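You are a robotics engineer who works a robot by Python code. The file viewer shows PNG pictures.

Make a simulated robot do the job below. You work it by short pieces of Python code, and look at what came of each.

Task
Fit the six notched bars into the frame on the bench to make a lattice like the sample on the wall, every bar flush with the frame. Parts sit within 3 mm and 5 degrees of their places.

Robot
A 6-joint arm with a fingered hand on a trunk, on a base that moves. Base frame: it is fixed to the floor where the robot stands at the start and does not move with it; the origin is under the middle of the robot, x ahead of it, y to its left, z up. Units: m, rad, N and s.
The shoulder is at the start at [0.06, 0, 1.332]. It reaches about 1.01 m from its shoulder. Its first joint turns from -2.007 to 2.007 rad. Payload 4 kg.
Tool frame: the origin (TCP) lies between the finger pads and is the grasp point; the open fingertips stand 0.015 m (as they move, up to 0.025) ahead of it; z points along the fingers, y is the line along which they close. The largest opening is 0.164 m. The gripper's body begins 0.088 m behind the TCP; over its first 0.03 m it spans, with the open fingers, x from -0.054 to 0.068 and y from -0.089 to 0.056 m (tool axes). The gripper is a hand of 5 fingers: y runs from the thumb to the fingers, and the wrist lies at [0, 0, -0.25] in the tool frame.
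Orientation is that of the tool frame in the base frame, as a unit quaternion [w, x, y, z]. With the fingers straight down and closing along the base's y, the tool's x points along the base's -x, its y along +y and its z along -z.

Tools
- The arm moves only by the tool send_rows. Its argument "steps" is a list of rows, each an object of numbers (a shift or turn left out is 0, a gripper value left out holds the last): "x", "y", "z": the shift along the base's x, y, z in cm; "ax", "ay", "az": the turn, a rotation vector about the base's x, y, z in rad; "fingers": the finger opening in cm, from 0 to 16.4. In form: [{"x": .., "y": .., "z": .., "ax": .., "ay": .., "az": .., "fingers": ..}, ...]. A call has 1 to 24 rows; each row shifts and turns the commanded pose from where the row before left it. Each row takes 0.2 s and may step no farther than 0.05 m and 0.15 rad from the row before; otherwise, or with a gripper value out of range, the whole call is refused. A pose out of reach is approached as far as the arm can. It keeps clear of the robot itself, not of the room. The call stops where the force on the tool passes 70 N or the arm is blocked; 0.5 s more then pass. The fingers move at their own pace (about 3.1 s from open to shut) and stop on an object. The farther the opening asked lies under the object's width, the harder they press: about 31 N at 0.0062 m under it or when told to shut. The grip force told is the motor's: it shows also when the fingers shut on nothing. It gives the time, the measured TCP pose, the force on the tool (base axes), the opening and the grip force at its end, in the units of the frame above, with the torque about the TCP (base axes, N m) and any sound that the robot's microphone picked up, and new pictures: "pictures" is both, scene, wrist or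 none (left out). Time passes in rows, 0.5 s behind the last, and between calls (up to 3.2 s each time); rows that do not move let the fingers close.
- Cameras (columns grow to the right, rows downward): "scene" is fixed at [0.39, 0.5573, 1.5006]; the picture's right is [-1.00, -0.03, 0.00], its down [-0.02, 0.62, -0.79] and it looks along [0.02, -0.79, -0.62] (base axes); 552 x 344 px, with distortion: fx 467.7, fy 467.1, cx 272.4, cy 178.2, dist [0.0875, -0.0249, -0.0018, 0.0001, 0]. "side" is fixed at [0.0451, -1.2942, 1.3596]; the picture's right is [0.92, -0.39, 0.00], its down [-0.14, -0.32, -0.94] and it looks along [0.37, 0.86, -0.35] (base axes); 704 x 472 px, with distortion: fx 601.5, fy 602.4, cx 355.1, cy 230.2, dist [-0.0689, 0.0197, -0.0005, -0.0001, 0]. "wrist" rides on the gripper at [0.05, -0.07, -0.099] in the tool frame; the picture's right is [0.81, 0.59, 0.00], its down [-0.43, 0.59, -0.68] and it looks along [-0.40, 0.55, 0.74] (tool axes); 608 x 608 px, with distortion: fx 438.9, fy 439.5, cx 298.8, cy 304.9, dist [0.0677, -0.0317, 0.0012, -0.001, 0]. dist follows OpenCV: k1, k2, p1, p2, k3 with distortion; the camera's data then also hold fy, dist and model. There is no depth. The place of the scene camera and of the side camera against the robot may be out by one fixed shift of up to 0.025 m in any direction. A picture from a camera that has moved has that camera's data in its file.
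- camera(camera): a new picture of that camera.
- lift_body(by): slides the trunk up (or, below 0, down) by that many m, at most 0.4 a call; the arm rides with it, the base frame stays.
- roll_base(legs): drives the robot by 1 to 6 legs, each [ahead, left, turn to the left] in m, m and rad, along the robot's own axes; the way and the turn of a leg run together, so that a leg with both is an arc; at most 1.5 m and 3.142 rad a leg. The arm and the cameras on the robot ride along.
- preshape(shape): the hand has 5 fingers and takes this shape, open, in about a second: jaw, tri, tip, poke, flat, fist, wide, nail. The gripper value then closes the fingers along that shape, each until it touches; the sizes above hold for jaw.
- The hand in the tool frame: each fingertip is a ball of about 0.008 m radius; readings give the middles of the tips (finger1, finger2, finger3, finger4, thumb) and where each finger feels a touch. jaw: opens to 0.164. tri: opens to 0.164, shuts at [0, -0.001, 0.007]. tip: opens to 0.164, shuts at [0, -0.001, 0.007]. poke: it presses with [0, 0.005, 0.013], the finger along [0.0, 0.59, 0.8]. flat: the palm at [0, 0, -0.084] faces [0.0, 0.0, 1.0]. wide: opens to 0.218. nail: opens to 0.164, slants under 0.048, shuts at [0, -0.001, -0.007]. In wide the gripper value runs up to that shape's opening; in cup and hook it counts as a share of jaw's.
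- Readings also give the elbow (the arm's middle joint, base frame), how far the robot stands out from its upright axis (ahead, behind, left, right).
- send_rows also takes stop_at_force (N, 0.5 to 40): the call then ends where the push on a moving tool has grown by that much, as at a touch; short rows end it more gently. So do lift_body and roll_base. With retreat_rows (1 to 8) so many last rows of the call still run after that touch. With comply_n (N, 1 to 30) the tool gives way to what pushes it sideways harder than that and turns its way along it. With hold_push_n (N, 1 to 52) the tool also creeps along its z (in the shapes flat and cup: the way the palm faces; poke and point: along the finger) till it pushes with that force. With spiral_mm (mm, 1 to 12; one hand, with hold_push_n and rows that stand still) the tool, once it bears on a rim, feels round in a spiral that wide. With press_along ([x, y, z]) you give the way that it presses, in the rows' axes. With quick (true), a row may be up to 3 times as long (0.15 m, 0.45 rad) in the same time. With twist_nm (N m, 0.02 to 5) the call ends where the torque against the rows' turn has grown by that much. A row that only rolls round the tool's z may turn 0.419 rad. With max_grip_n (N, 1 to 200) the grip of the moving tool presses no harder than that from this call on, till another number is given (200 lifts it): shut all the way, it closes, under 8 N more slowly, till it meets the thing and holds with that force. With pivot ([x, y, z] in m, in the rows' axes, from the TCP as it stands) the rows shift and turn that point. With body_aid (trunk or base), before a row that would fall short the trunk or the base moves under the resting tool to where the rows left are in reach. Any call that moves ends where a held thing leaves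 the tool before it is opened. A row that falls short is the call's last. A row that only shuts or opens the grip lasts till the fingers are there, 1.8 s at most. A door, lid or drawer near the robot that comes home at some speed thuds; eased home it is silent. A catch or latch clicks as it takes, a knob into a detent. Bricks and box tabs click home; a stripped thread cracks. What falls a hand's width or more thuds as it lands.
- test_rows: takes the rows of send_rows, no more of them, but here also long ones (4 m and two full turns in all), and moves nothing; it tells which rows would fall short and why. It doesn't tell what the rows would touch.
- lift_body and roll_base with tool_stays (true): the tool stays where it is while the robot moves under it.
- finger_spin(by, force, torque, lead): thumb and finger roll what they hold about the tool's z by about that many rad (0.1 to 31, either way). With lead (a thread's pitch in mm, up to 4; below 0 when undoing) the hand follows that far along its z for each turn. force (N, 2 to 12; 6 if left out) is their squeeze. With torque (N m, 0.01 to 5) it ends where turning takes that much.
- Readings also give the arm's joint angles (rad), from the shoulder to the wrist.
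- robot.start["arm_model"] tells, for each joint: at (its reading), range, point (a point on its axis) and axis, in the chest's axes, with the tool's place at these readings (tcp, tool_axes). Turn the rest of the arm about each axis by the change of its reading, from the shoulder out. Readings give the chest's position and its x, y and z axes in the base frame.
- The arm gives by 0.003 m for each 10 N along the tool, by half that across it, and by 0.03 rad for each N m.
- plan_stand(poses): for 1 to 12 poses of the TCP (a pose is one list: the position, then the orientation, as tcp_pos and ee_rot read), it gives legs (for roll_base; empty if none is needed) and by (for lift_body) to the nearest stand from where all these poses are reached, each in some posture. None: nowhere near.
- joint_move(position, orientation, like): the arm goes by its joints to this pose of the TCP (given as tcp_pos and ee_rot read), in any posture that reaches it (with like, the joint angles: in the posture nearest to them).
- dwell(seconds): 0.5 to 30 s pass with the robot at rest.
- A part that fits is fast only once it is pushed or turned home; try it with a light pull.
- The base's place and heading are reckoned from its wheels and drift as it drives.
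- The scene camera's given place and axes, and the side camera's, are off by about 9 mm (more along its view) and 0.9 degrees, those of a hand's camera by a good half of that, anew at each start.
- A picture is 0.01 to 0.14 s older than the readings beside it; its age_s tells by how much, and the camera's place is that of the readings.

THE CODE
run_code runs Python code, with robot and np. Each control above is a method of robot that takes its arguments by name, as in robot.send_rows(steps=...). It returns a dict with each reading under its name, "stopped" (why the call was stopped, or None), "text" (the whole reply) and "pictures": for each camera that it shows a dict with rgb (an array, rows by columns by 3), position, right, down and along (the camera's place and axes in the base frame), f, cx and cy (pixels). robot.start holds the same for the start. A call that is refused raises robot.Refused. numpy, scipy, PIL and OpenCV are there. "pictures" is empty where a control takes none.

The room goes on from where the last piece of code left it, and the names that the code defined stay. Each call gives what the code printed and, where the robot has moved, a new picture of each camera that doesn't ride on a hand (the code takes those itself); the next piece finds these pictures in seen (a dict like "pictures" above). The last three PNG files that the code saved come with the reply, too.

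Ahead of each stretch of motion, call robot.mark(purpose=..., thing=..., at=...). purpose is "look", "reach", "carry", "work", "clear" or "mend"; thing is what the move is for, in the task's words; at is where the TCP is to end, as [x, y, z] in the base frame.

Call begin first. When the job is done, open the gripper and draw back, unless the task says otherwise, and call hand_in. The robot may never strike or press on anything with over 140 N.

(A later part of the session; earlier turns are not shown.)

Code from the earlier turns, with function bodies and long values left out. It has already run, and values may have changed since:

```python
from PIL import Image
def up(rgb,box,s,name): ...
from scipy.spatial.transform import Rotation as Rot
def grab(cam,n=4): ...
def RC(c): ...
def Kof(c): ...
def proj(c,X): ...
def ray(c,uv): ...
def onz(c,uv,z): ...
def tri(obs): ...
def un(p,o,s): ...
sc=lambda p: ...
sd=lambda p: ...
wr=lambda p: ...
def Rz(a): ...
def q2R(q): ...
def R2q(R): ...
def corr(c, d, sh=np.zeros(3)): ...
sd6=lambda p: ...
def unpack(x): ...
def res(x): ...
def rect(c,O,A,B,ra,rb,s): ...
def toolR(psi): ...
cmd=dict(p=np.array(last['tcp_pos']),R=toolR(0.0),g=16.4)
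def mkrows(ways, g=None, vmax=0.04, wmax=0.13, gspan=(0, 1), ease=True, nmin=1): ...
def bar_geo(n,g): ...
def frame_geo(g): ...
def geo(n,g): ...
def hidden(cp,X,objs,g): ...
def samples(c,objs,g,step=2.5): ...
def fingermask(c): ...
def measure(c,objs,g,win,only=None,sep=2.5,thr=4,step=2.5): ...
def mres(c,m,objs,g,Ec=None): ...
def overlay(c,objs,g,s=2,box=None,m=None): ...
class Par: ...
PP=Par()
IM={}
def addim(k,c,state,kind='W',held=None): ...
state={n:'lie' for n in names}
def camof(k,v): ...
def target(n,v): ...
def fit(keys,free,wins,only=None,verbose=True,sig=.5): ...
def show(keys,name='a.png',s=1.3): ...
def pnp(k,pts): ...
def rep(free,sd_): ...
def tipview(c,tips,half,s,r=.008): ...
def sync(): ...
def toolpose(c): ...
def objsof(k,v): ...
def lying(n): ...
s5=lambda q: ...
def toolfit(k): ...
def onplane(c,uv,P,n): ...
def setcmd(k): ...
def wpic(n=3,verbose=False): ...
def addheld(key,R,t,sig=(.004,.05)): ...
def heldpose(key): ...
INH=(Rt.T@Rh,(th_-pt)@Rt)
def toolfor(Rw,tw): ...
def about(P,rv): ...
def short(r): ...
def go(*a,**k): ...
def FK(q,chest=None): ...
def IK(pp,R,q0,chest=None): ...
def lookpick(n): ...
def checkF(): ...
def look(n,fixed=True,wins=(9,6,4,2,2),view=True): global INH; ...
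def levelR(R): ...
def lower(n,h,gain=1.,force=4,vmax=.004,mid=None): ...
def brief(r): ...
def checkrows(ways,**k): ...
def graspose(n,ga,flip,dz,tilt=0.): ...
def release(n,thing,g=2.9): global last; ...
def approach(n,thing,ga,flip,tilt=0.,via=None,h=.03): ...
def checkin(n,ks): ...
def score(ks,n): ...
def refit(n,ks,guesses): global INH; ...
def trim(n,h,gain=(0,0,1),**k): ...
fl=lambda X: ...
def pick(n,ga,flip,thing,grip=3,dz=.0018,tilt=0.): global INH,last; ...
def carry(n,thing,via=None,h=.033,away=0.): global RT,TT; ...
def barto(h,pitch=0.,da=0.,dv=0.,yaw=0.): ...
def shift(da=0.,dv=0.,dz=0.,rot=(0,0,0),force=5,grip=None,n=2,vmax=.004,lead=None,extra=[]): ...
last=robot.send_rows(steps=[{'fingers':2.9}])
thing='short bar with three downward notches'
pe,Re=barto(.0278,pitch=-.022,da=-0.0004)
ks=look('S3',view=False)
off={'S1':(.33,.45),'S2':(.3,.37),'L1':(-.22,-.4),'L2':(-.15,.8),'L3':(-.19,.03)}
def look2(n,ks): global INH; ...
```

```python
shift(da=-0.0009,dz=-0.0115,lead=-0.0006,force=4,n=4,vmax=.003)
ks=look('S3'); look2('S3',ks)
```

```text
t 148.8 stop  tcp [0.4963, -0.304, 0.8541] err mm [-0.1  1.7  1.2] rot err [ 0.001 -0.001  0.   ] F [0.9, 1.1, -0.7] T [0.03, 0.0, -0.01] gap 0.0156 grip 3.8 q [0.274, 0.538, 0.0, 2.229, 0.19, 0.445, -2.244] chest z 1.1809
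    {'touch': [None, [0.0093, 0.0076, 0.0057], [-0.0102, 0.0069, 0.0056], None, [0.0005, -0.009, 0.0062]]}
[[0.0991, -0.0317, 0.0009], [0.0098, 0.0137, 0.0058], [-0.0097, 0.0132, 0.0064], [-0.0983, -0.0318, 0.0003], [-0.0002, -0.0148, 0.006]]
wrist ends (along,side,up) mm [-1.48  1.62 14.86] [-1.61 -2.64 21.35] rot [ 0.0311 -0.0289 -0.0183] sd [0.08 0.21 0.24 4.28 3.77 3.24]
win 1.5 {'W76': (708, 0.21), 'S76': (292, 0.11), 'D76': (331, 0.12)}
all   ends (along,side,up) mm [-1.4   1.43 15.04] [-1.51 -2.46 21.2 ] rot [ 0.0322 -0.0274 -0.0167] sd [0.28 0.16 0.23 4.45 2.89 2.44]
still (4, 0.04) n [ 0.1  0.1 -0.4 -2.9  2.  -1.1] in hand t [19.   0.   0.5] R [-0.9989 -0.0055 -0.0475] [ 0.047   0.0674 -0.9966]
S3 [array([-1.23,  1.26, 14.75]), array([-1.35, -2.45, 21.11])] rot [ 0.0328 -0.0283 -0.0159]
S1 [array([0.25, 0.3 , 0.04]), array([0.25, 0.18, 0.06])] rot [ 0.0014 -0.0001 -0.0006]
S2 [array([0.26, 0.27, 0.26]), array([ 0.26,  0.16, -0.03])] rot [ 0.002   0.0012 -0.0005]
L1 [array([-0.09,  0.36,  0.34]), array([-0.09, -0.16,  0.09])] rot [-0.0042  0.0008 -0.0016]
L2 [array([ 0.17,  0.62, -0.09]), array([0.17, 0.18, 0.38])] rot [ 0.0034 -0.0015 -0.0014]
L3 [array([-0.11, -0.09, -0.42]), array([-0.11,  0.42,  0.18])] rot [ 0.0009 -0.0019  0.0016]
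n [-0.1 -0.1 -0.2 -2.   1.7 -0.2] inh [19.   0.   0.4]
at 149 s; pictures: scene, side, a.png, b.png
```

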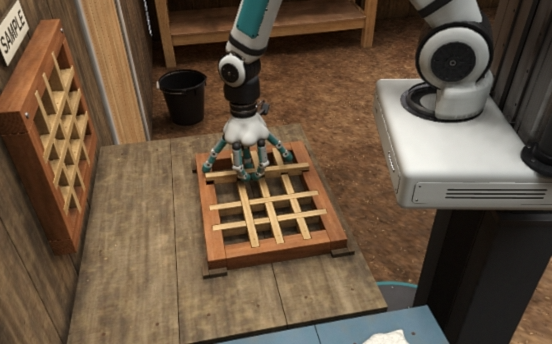

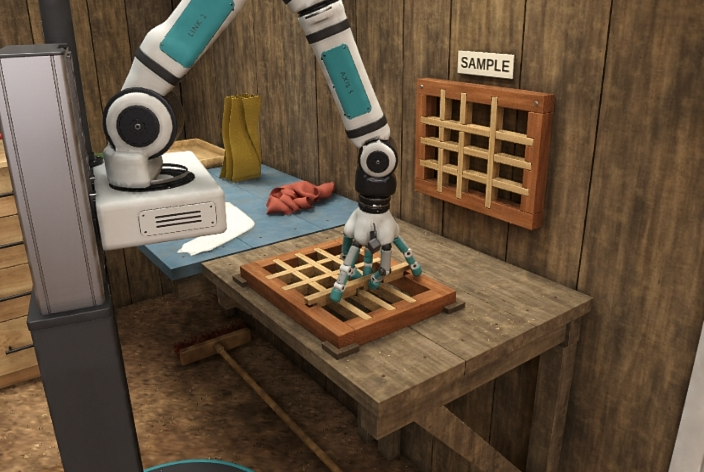

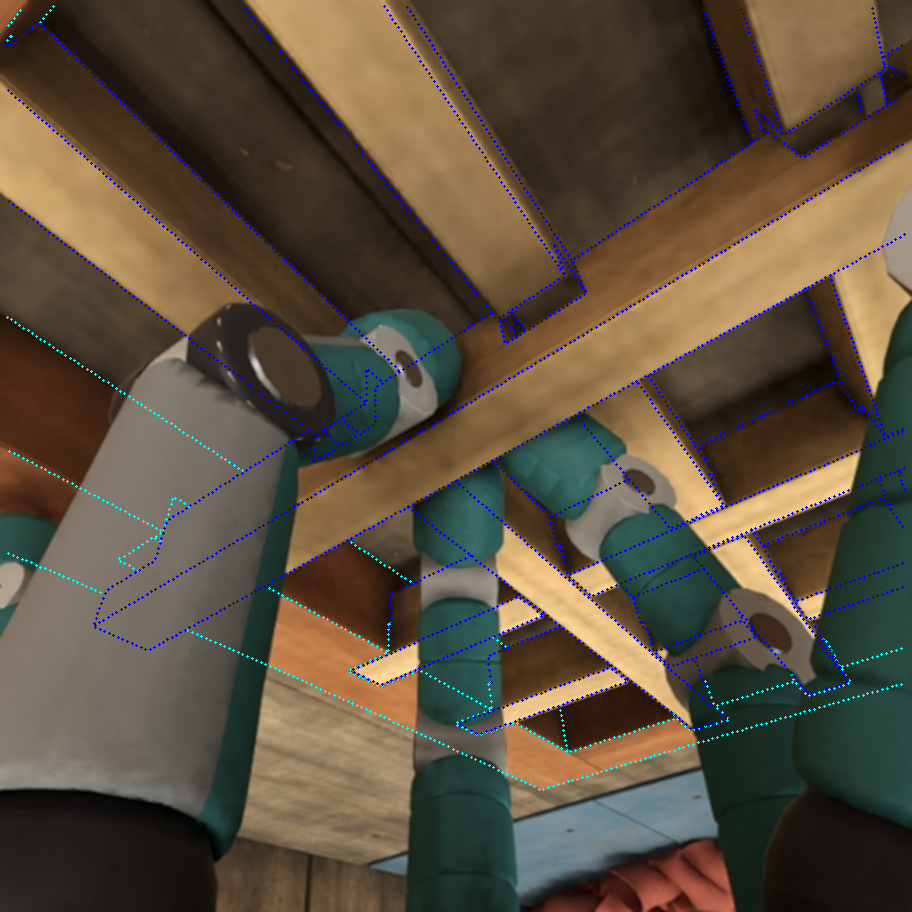

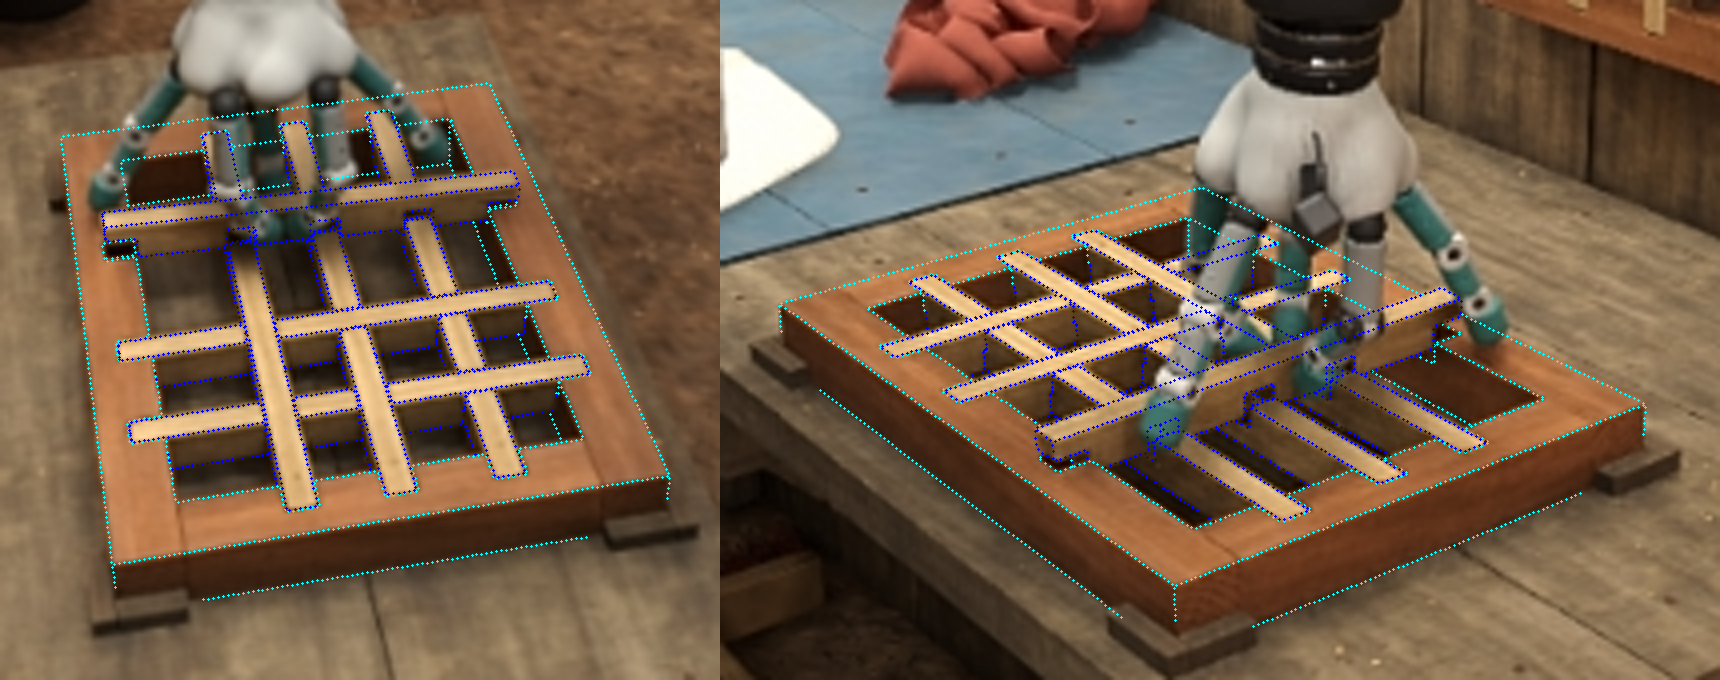

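```python
shift(da=0.0007,dv=0.0003,dz=-0.0008,force=4,n=2,vmax=.003)
ks=look('S3',view=False); look2('S3',ks)
```

```text
t 149.3 stop  tcp [0.497, -0.3035, 0.8513] err mm [ 0.8  2.3 -0.7] rot err [ 0.001 -0.002  0.   ] F [-0.9, -0.6, 0.1] T [0.0, -0.02, -0.01] gap 0.0162 grip 3.9 q [0.272, 0.541, 0.0, 2.227, 0.19, 0.443, -2.243] chest z 1.1809
    {'touch': [None, [0.0107, 0.007, 0.0057], [-0.0099, 0.0069, 0.0063], None, [0.0003, -0.0084, 0.0071]]}
[[0.0991, -0.0317, 0.0009], [0.0098, 0.0137, 0.0058], [-0.0097, 0.0132, 0.0064], [-0.0983, -0.0318, 0.0003], [-0.0002, -0.0148, 0.006]]
wrist ends (along,side,up) mm [-0.66  0.55 12.5 ] [-0.83 -1.53 20.88] rot [ 0.0339 -0.0371 -0.0086] sd [0.08 0.25 0.3  4.68 4.2  3.65]
win 1.5 {'W77': (700, 0.19), 'S77': (295, 0.13), 'D77': (331, 0.13)}
all   ends (along,side,up) mm [-0.6   0.44 12.66] [-0.75 -1.45 20.8 ] rot [ 0.0342 -0.036  -0.0077] sd [0.29 0.16 0.22 4.69 2.72 2.25]
still (4, 0.085) n [ 0.1  0.2 -0.9 -2.   0.7 -0.7] in hand t [19.2 -0.1  0.7] R [-0.9984  0.0034 -0.0556] [ 0.0557  0.066  -0.9963]
S3 [array([-0.58,  0.37, 12.48]), array([-0.74, -1.47, 20.81])] rot [ 0.0344 -0.0369 -0.0075]
S1 [array([0.28, 0.3 , 0.05]), array([0.28, 0.18, 0.07])] rot [ 0.0014 -0.0001 -0.0006]
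S2 [array([0.06, 0.27, 0.23]), array([ 0.06,  0.22, -0.09])] rot [ 0.0021  0.0014 -0.0002]
L1 [array([-0.08,  0.27,  0.26]), array([-0.08, -0.22,  0.04])] rot [-0.0052  0.0007 -0.0016]
L2 [array([ 0.21,  0.53, -0.09]), array([0.21, 0.18, 0.38])] rot [ 0.004  -0.0015 -0.0011]
L3 [array([-0.16, -0.19, -0.46]), array([-0.16,  0.39,  0.14])] rot [ 0.0012 -0.0019  0.0018]
n [ 0.1  0.1 -0.9 -1.5  0.9  0. ] inh [19.2 -0.1  0.7]
at 149 s; pictures: scene, side
```

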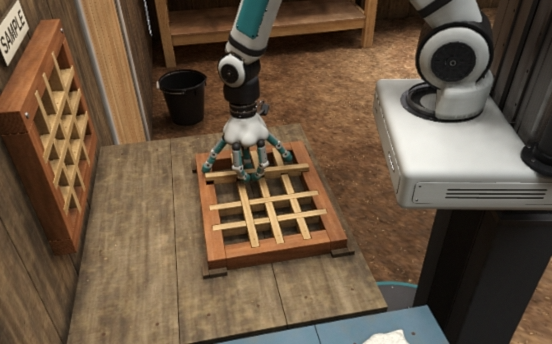

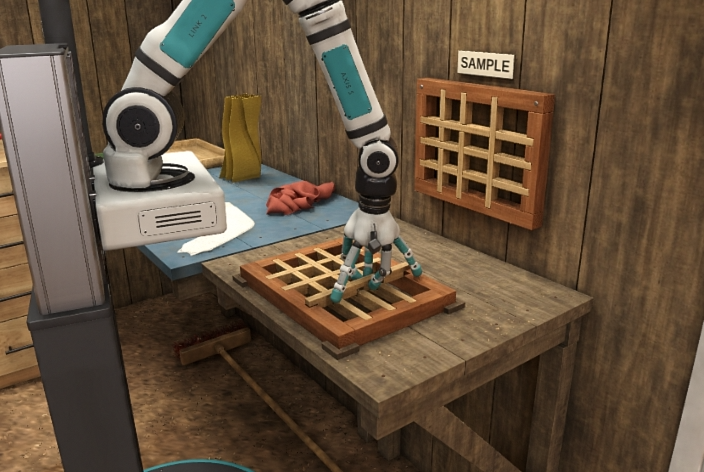

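```python
p1,R1=barto(.0166,pitch=-.0369,da=-0.0006,dv=0.0001)
print(np.round((p1-cmd['p'])*1e3,2),Rot.from_matrix(R1@cmd['R'].T).as_rotvec())
go([(p1,R1),(p1+[0,0,-.0025],R1)],vmax=.002,nmin=4,kw=dict(stop_at_force=4)); print(last['fingertips'])
ks=look('S3',view=False); look2('S3',ks); show([ks[0]],'a.png',1.5)
```

```text
[-0.13  0.79 -0.05] [-0.0336 -0.0079  0.0068]
t 150.7 stop  tcp [0.4959, -0.3023, 0.8483] err mm [-0.4  2.9 -1. ] rot err [-0.003 -0.001 -0.003] F [-1.1, -0.4, -0.9] T [0.0, -0.03, 0.02] gap 0.0155 grip 3.7 q [0.248, 0.541, 0.0, 2.238, 0.122, 0.41, -2.161] chest z 1.1809
    {'touch': [None, [0.0093, 0.0069, 0.0063], [-0.0093, 0.0069, 0.0059], None, [-0.0005, -0.0093, 0.0067]]}
[[0.0991, -0.0317, 0.0009], [0.0098, 0.0137, 0.0058], [-0.0097, 0.0132, 0.0064], [-0.0983, -0.0318, 0.0003], [-0.0002, -0.0148, 0.006]]
wrist ends (along,side,up) mm [ 0.02  2.51 10.02] [-0.11  1.52 17.54] rot [-0.0068 -0.0332 -0.0045] sd [0.08 0.22 0.28 4.57 3.84 3.26]
win 1.5 {'W78': (706, 0.17), 'S78': (306, 0.12), 'D78': (326, 0.13)}
all   ends (along,side,up) mm [-0.26  1.16 10.53] [-0.38  0.33 17.98] rot [-0.0058 -0.0329 -0.0037] sd [0.29 0.16 0.23 4.56 2.75 2.18]
still (4, 0.039) n [-0.5  0.  -1.4 -2.1  0.9 -1.5] in hand t [19.3  0.1  0.7] R [-0.9986  0.0033 -0.0519] [ 0.052   0.0673 -0.9964]
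S3 [array([-0.18,  1.02, 10.37]), array([-0.31,  0.31, 17.98])] rot [-0.0058 -0.0335 -0.0032]
S1 [array([0.19, 0.37, 0.15]), array([0.19, 0.17, 0.03])] rot [ 0.0011  0.0005 -0.0009]
S2 [array([0.24, 0.22, 0.17]), array([ 0.24,  0.14, -0.02])] rot [ 0.002   0.0008 -0.0004]
L1 [array([-0.  ,  0.12,  0.27]), array([-0.  , -0.12,  0.11])] rot [-0.0054  0.0005 -0.0008]
L2 [array([ 0.29,  0.69, -0.1 ]), array([0.29, 0.16, 0.28])] rot [ 0.0029 -0.0012 -0.0017]
L3 [array([-0.19, -0.34, -0.39]), array([-0.19,  0.04,  0.28])] rot [ 0.0006 -0.0021  0.0012]
n [-0.6 -0.1 -1.3 -1.6  0.8 -0.7] inh [19.3  0.   0.7]
at 151 s; pictures: scene, side, a.png
```

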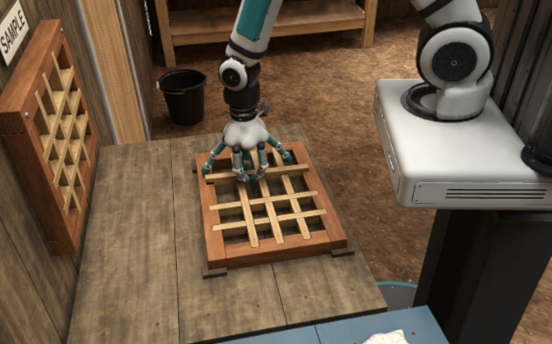

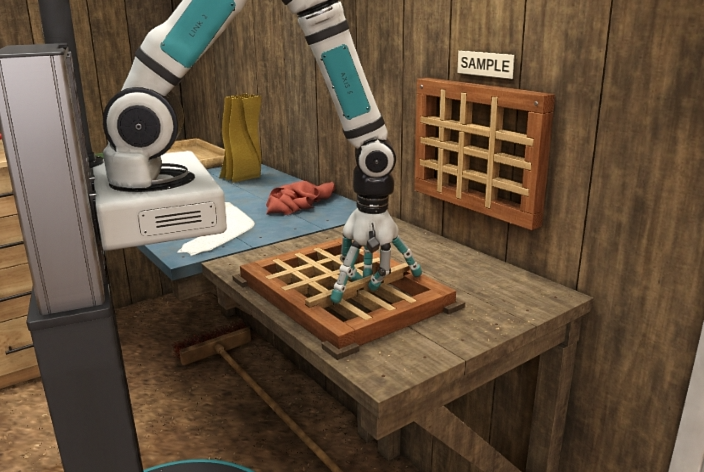

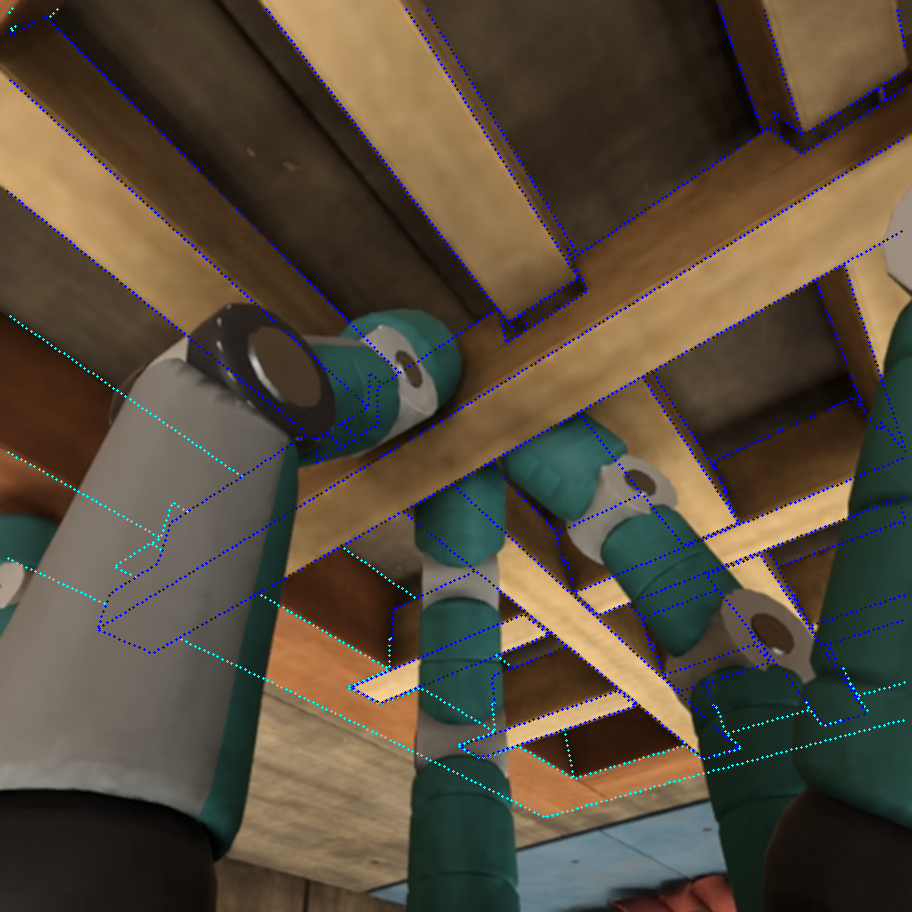

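```python
shift(da=-0.0002,dv=-0.0005,dz=-0.0055,lead=-0.0007,force=4,n=3,vmax=.002)
ks=look('S3',view=False); look2('S3',ks); show([ks[0]],'a.png',1.5)
```

```text
t 151.8 stop  tcp [0.4968, -0.3042, 0.8449] err mm [0.2 1.1 1.1] rot err [ 0.003 -0.007  0.002] F [-1.4, 0.8, 1.8] T [-0.02, -0.28, 0.03] gap 0.015 grip 4.2 q [0.251, 0.552, 0.0, 2.241, 0.131, 0.393, -2.173] chest z 1.181
    {'touch': [None, [0.0102, 0.0072, 0.0065], [-0.0097, 0.0086, 0.0068], [-0.0996, -0.032, 0.0059], [0.0002, -0.0083, 0.0068]]}
[[0.0991, -0.0317, 0.0009], [0.0094, 0.0141, 0.0061], [-0.009, 0.0137, 0.0071], [-0.0987, -0.0321, 0.0001], [-0.0002, -0.0148, 0.006]]
wrist ends (along,side,up) mm [-0.86  0.11  4.54] [-1.    2.13 12.49] rot [-0.0273 -0.0352  0.0084] sd [ 0.19  0.33  0.41  4.38 10.18  8.24]
win 1.5 {'W79': (660, 0.2), 'S79': (300, 0.12), 'D79': (327, 0.12)}
all   ends (along,side,up) mm [-0.98  0.49  4.43] [-1.2   0.78 14.43] rot [-0.0263 -0.0441  0.0007] sd [0.31 0.18 0.23 4.26 3.34 2.84]
still (4, 0.027) n [ 1.3 -0.1 -0.9 -3.3 -0.3 -2.1] in hand t [19.3  0.6  1.1] R [-0.9983  0.0075 -0.0578] [ 0.0582  0.0865 -0.9945]
S3 [array([-0.99,  0.34,  4.27]), array([-1.22,  0.61, 14.46])] rot [-0.0277 -0.0449  0.0006]
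S1 [array([0.25, 0.32, 0.11]), array([0.25, 0.21, 0.05])] rot [ 0.0013  0.0002 -0.0005]
S2 [array([0.23, 0.2 , 0.09]), array([ 0.23,  0.14, -0.01])] rot [ 0.0021  0.0005 -0.0003]
L1 [array([-0.16,  0.4 ,  0.56]), array([-0.16, -0.35, -0.03])] rot [-0.0029  0.0019 -0.0024]
L2 [array([ 0.19,  0.4 , -0.14]), array([0.19, 0.18, 0.3 ])] rot [ 0.0029 -0.0014 -0.0007]
L3 [array([-0.16, -0.34, -0.41]), array([-0.17,  0.16,  0.26])] rot [ 0.0004 -0.0021  0.0016]
n [ 1.4 -0.4 -0.8 -2.2  0.5 -0.8] inh [19.3  0.5  1. ]
at 152 s; pictures: scene, side, a.png
```

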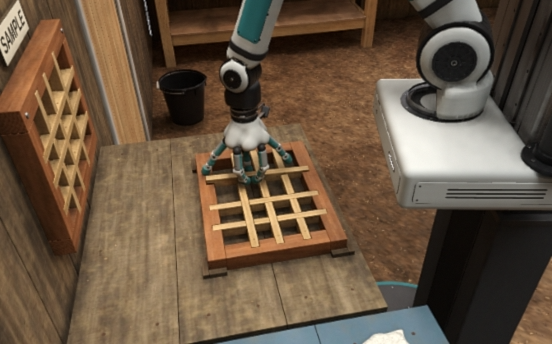

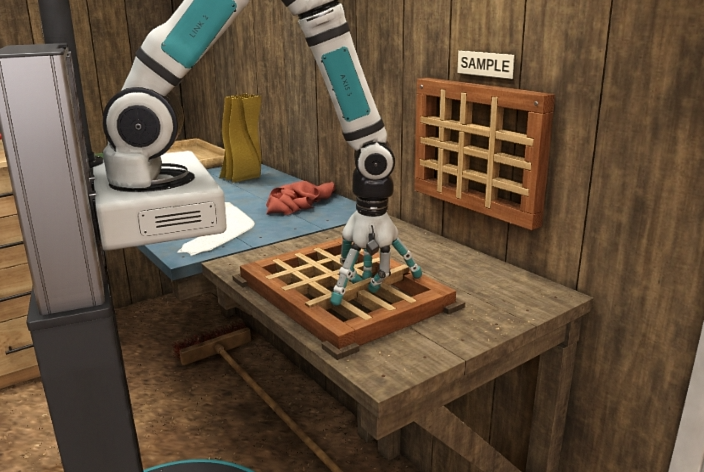

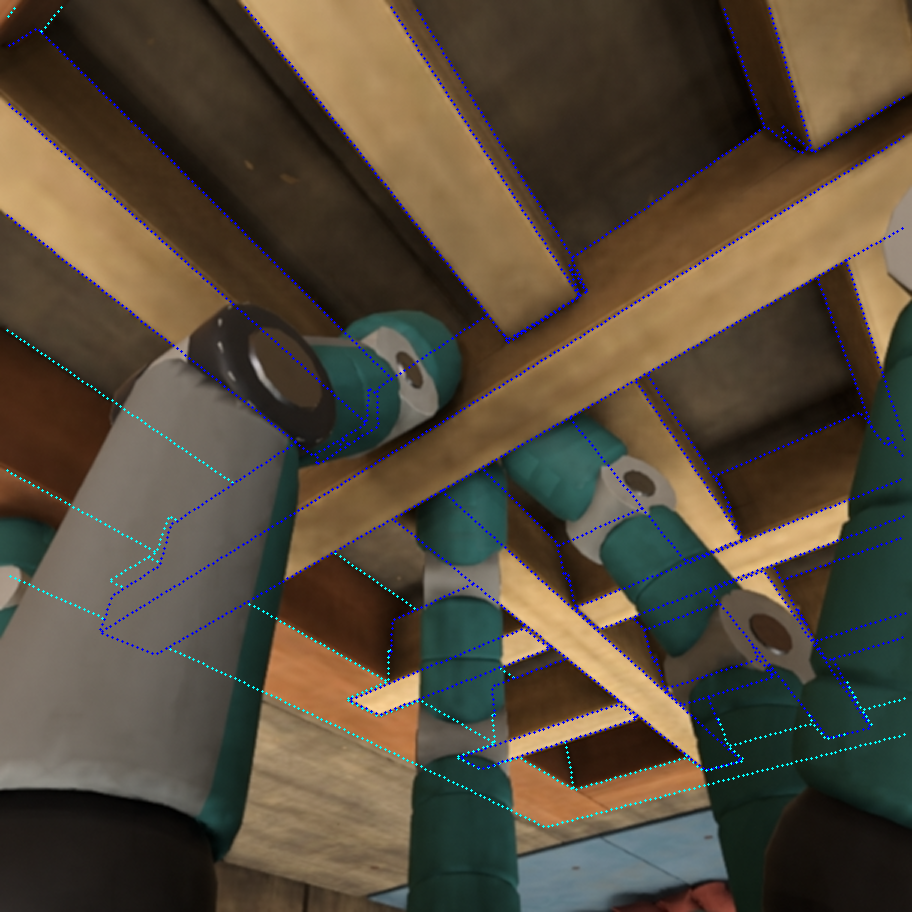

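```python
shift(da=0.0002,dv=0.0,dz=-0.0042,force=5,grip=1.4,n=5,vmax=.002)
ks=look('S3',view=False); look2('S3',ks); show([ks[0]],'a.png',1.5)
```

```text
t 153.3 stop  tcp [0.4967, -0.3039, 0.8418] err mm [0.6 1.6 1. ] rot err [ 0.003  0.005 -0.   ] F [-0.4, -0.5, 3.8] T [0.07, -0.05, 0.02] gap 0.0166 grip 1.4 q [0.251, 0.562, 0.0, 2.236, 0.134, 0.389, -2.175] chest z 1.1809
    {'touch': [None, [0.013, 0.0108, 0.0077], [-0.0136, 0.0135, 0.0067], [-0.1075, -0.0354, 0.0028], [-0.0001, -0.009, 0.0071]]}
[[0.1067, -0.0342, -0.0063], [0.0089, 0.0125, 0.006], [-0.0091, 0.0131, 0.0059], [-0.1075, -0.0338, -0.0059], [-0.0004, -0.0158, 0.0074]]
wrist ends (along,side,up) mm [-1.02  0.27  1.64] [-1.15  1.03  9.13] rot [ 0.0088 -0.033   0.0035] sd [0.23 0.29 0.38 4.22 9.21 6.93]
win 1.5 {'W80': (653, 0.16), 'S80': (286, 0.12), 'D80': (328, 0.12)}
all   ends (along,side,up) mm [-1.06  0.41  1.55] [-1.24  0.05 10.42] rot [ 0.0102 -0.0392 -0.0014] sd [0.34 0.21 0.24 3.78 3.37 2.76]
still (4, 0.016) n [ 0.2 -0.8 -0.8 -4.1  0.3 -1.1] in hand t [19.1  0.1  1. ] R [-0.9984  0.0051 -0.0571] [ 0.0573  0.0524 -0.997 ]
S3 [array([-0.99,  0.21,  1.34]), array([-1.17,  0.1 , 10.39])] rot [ 0.0107 -0.0399 -0.0003]
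S1 [array([0.34, 0.3 , 0.07]), array([0.34, 0.16, 0.02])] rot [ 0.0015  0.0002 -0.0006]
S2 [array([0.2 , 0.24, 0.2 ]), array([ 0.2 ,  0.07, -0.05])] rot [ 0.0024  0.0011 -0.0007]
L1 [array([-0.24,  0.44,  0.55]), array([-0.24, -0.27,  0.02])] rot [-0.0034  0.0017 -0.0023]
L2 [array([ 0.12,  0.49, -0.19]), array([0.12, 0.4 , 0.33])] rot [ 0.0037 -0.0016 -0.0003]
L3 [array([-0.25, -0.4 , -0.44]), array([-0.25,  0.13,  0.32])] rot [ 0.0006 -0.0024  0.0017]
n [ 0.3 -1.1 -0.7 -2.9  1.2  0.3] inh [19.1  0.   0.9]
at 153 s; pictures: scene, side, a.png
```

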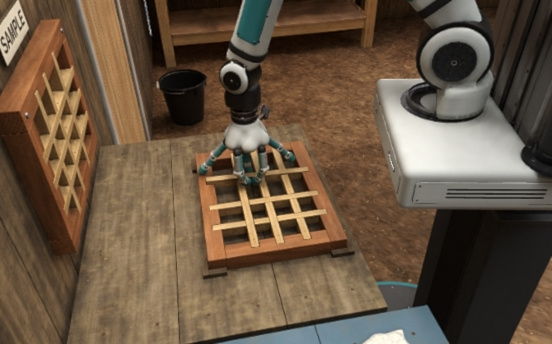

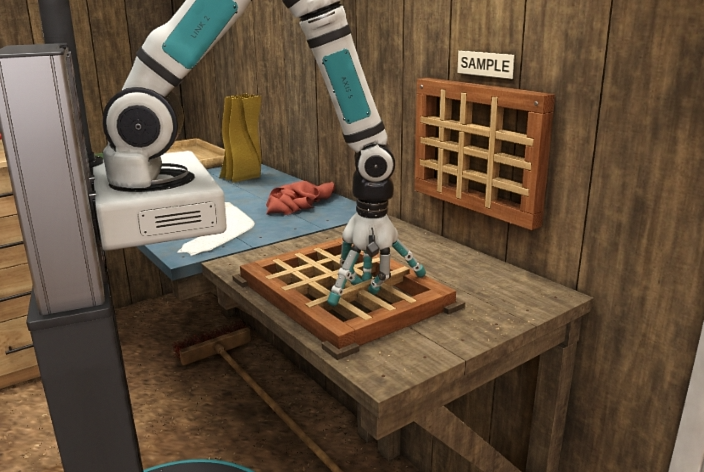

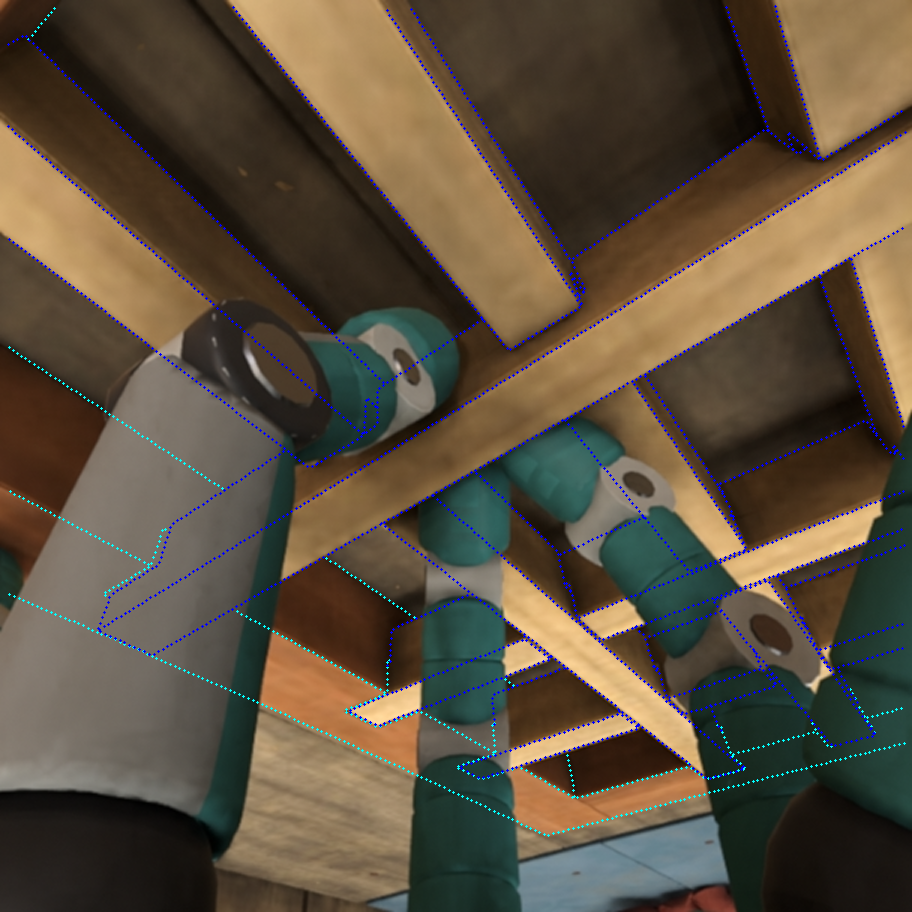

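```python
robot.mark(purpose='clear',thing=thing,at=[float(x) for x in cmd['p']+[0,0,.03]])
last=robot.send_rows(steps=[{'fingers':2.2}]); cmd['g']=2.2; brief(last); print(last['fingertips'])
ks=look('S3',view=False)
refit('S3',ks,[(0,0),(.004,0),(0,.004),(0,.008),(0,.012)])
```

```text
t 154.4 stop  tcp [0.4965, -0.304, 0.8413] err mm [ 0.8  1.5 -0. ] rot err [-0.001  0.001  0.002] F [0.0, -0.3, 2.0] T [0.03, -0.07, 0.03] gap 0.0213 grip 0.1 q [0.251, 0.564, 0.0, 2.236, 0.131, 0.387, -2.171] chest z 1.1809
    {'mean force': [-0.42, -0.29, 2.25], 'touch': [None, [0.018, 0.0165, 0.0074], [-0.0167, 0.0173, 0.007], [-0.1079, -0.0348, 0.0013], None]}
[[0.1067, -0.0342, -0.0063], [0.01, 0.0146, 0.005], [-0.0092, 0.015, 0.0049], [-0.1075, -0.0338, -0.0059], [-0.0004, -0.0179, 0.0068]]
wrist ends (along,side,up) mm [ 1.55  0.89 -0.71] [ 1.54 -0.7   0.22] rot [-0.0007 -0.0041 -0.007 ] sd [0.35 0.33 0.44 4.41 9.67 7.27]
win 1.5 {'W81': (658, 0.17), 'S81': (280, 0.12), 'D81': (320, 0.12)}
all   ends (along,side,up) mm [-0.05  0.52 -0.08] [-0.05 -0.69  0.24] rot [ 0.0004 -0.0014 -0.0053] sd [1.22 0.37 0.25 3.67 3.45 2.76]
still (4, 0.029) n [ 0.2 -0.9 -0.7 -3.9  0.3 -1.2] in hand t [17.8 -0.5  6.4] R [-0.9998 -0.0009 -0.0204] [ 0.0203  0.0613 -0.9979]
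(0, 0) 370.3
(0.004, 0) 366.3
(0, 0.004) 365.3
(0, 0.008) 363.9
(0, 0.012) 275.4
ends (along,side,up) mm [-0.53  0.58 -0.22] [-0.53 -0.66  0.13] rot [ 0.0001 -0.0016 -0.0055]
in hand [18.3 -0.4  6.5] [-0.9998 -0.0012 -0.0205] [ 0.0204  0.0617 -0.9979]
at 154 s; pictures: scene, side, a.png, b.png
```

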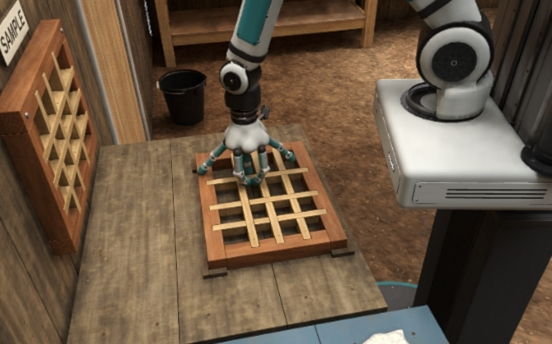

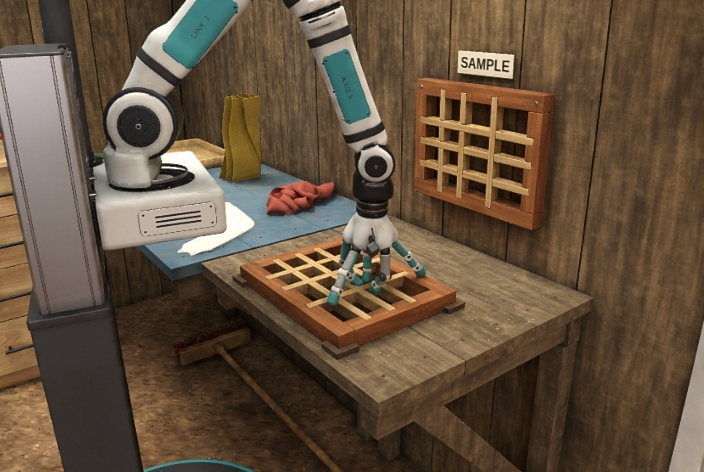

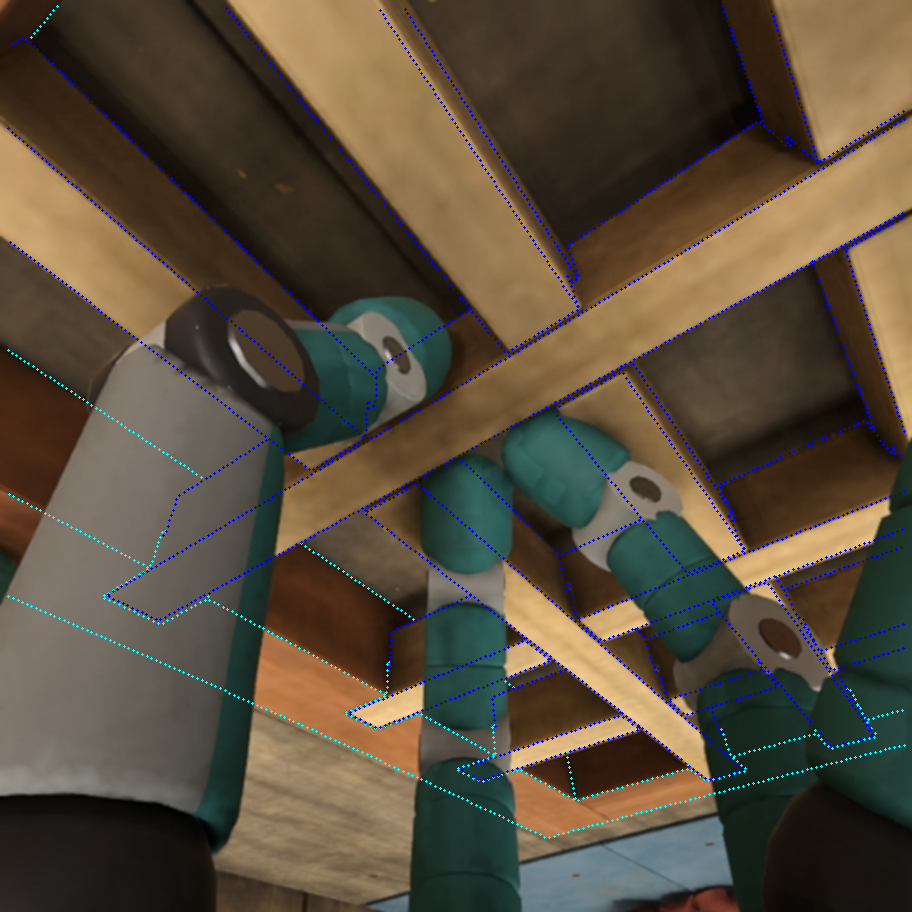

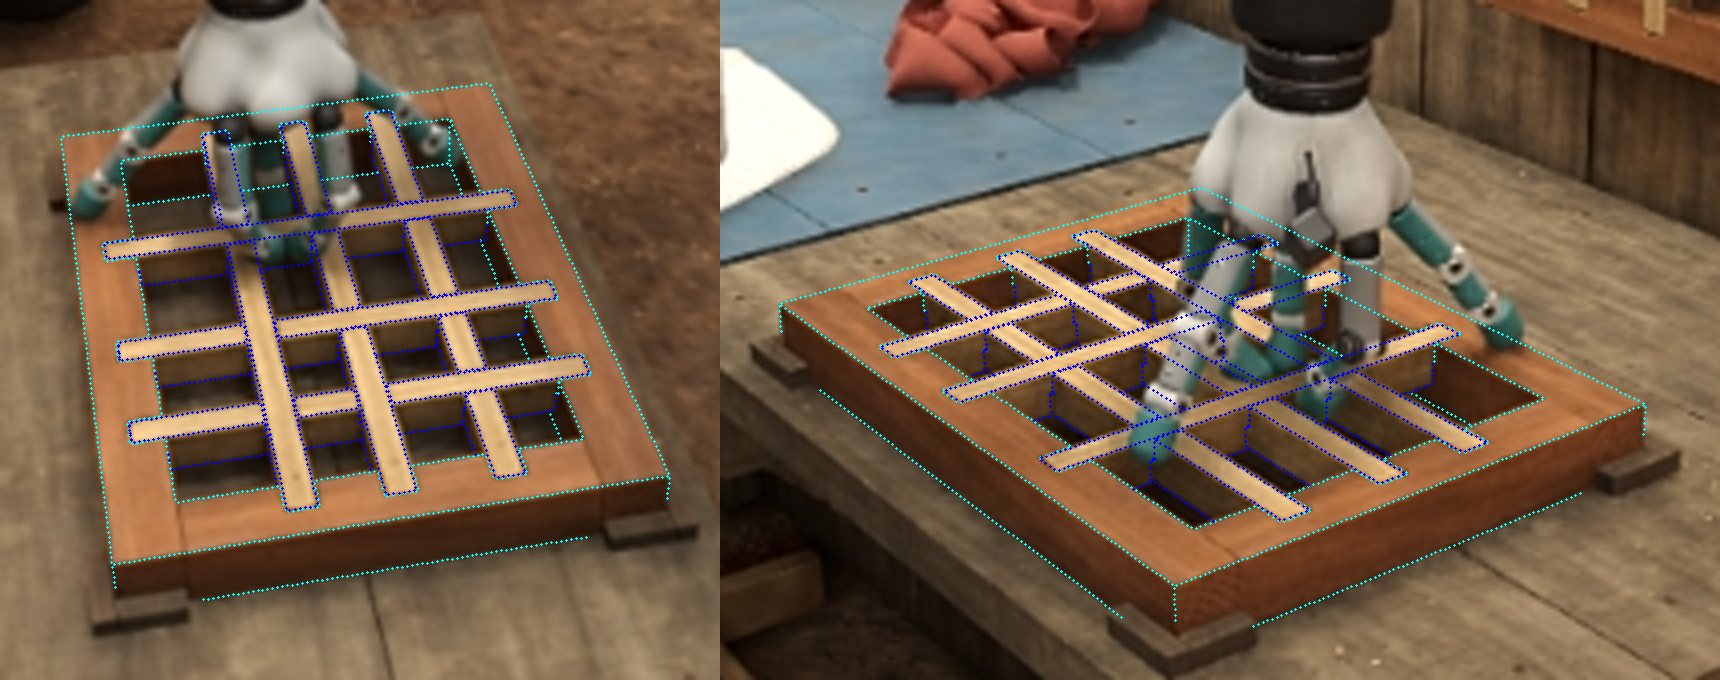

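```python
state['S3']='in'
pend=cmd['p']+[-.02,0,.19]
robot.mark(purpose='clear',thing='finished lattice',at=[float(x) for x in pend])
rows=[{'z':.4},{'z':.7},{'z':1.2},{'z':1.8,'fingers':3.2}]+[{'x':-.3,'z':2.4,'fingers':f} for f in(4.2,5.2,6.2,7.2,8.2)]+[{'x':-.3,'z':1.9,'fingers':9.2},{'x':-.2,'z':1.0,'fingers':10}]
print(robot.test_rows(steps=rows)['text'].split('\n')[0])
last=robot.send_rows(steps=rows); brief(last); print([l for l in last['text'].split('\n') if 'sound' in l or 'heard' in l])
sync()
ks=checkF()
for n in ['L1','L2','L3','S1','S2','S3']: checkin(n,ks)
w=robot.camera(camera='wrist')['pictures']['wrist']['rgb']; Image.fromarray(np.asarray(w,np.uint8)).resize((912,912),Image.LANCZOS).save('a.png')
sc=robot.camera(camera='scene')['pictures']['scene']['rgb']; sd=robot.camera(camera='side')['pictures']['side']['rgb']
A=Image.fromarray(np.asarray(sc,np.uint8)).crop((180,120,360,290)).resize((900,850),Image.LANCZOS)
B=Image.fromarray(np.asarray(sd,np.uint8)).crop((225,190,475,360)).resize((1250,850),Image.LANCZOS)
Image.fromarray(np.hstack([A,B])).save('b.png')
Image.fromarray(np.asarray(sd,np.uint8)).crop((400,40,570,240)).resize((850,1000),Image.LANCZOS).save('c.png')
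```

```text
every row is in reach
t 157.7 stop  tcp [0.4773, -0.3032, 1.0299] err mm [-18.3   2.4 189. ] rot err [0.001 0.    0.002] F [0.7, 1.0, 0.9] T [0.0, -0.02, -0.02] gap 0.0984 grip 0.1 q [0.264, 0.054, 0.0, 2.283, 0.065, 0.852, -2.105] chest z 1.1819
[]
frame shift [-0.07  0.03  0.    0.35]
L1 seated: ends [array([0.  , 0.03, 0.21]), array([-0.  , -0.28,  0.02])] rot [-0.018  0.001 -0.001]
L2 seated: ends [array([0.42, 0.89, 0.42]), array([0.42, 0.77, 0.34])] rot [-0.023  0.    -0.   ]
L3 seated: ends [array([-0.15,  0.09,  0.18]), array([-0.15,  0.23,  0.47])] rot [-0.016 -0.001  0.   ]
S1 seated: ends [array([ 0.19, -0.01,  0.18]), array([0.19, 0.14, 0.14])] rot [-0.005  0.     0.001]
S2 seated: ends [array([ 0.32, -0.09,  0.11]), array([ 0.32, -0.19,  0.09])] rot [-0.013  0.    -0.   ]
S3 seated: ends [array([ 0.66, -0.5 ,  0.01]), array([ 0.66, -0.44,  0.57])] rot [-0.007 -0.002  0.   ]
at 158 s; pictures: scene, side, a.png, c.png
```

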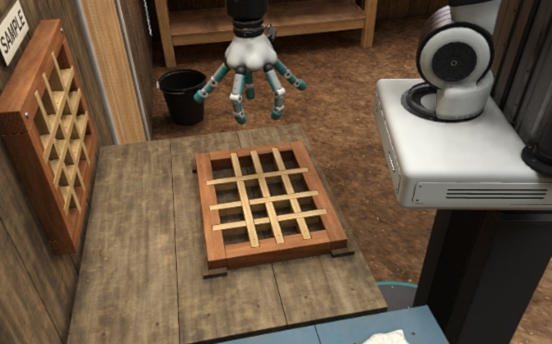

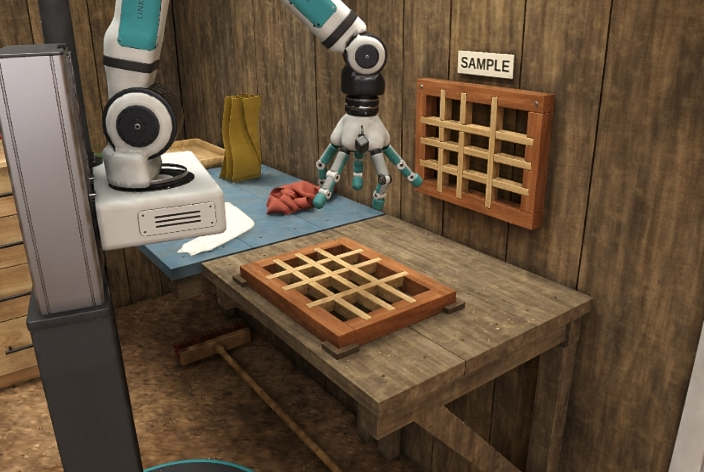

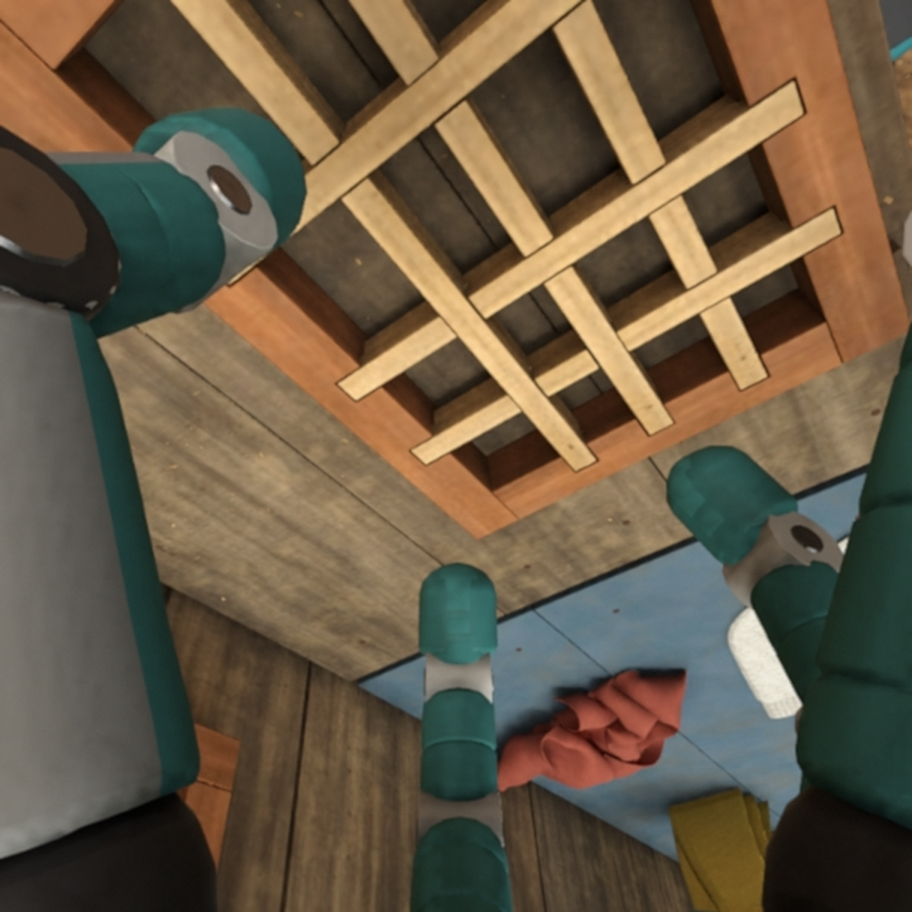

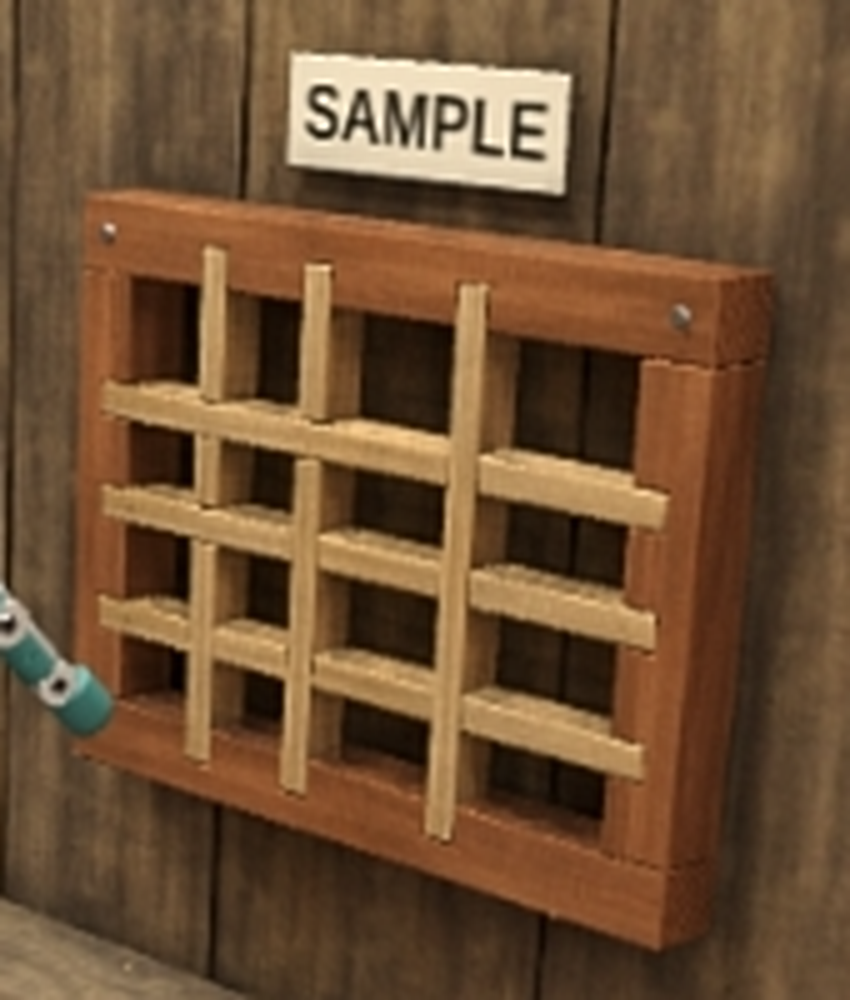

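Request:
hand_in()

```text
Handed in.
```

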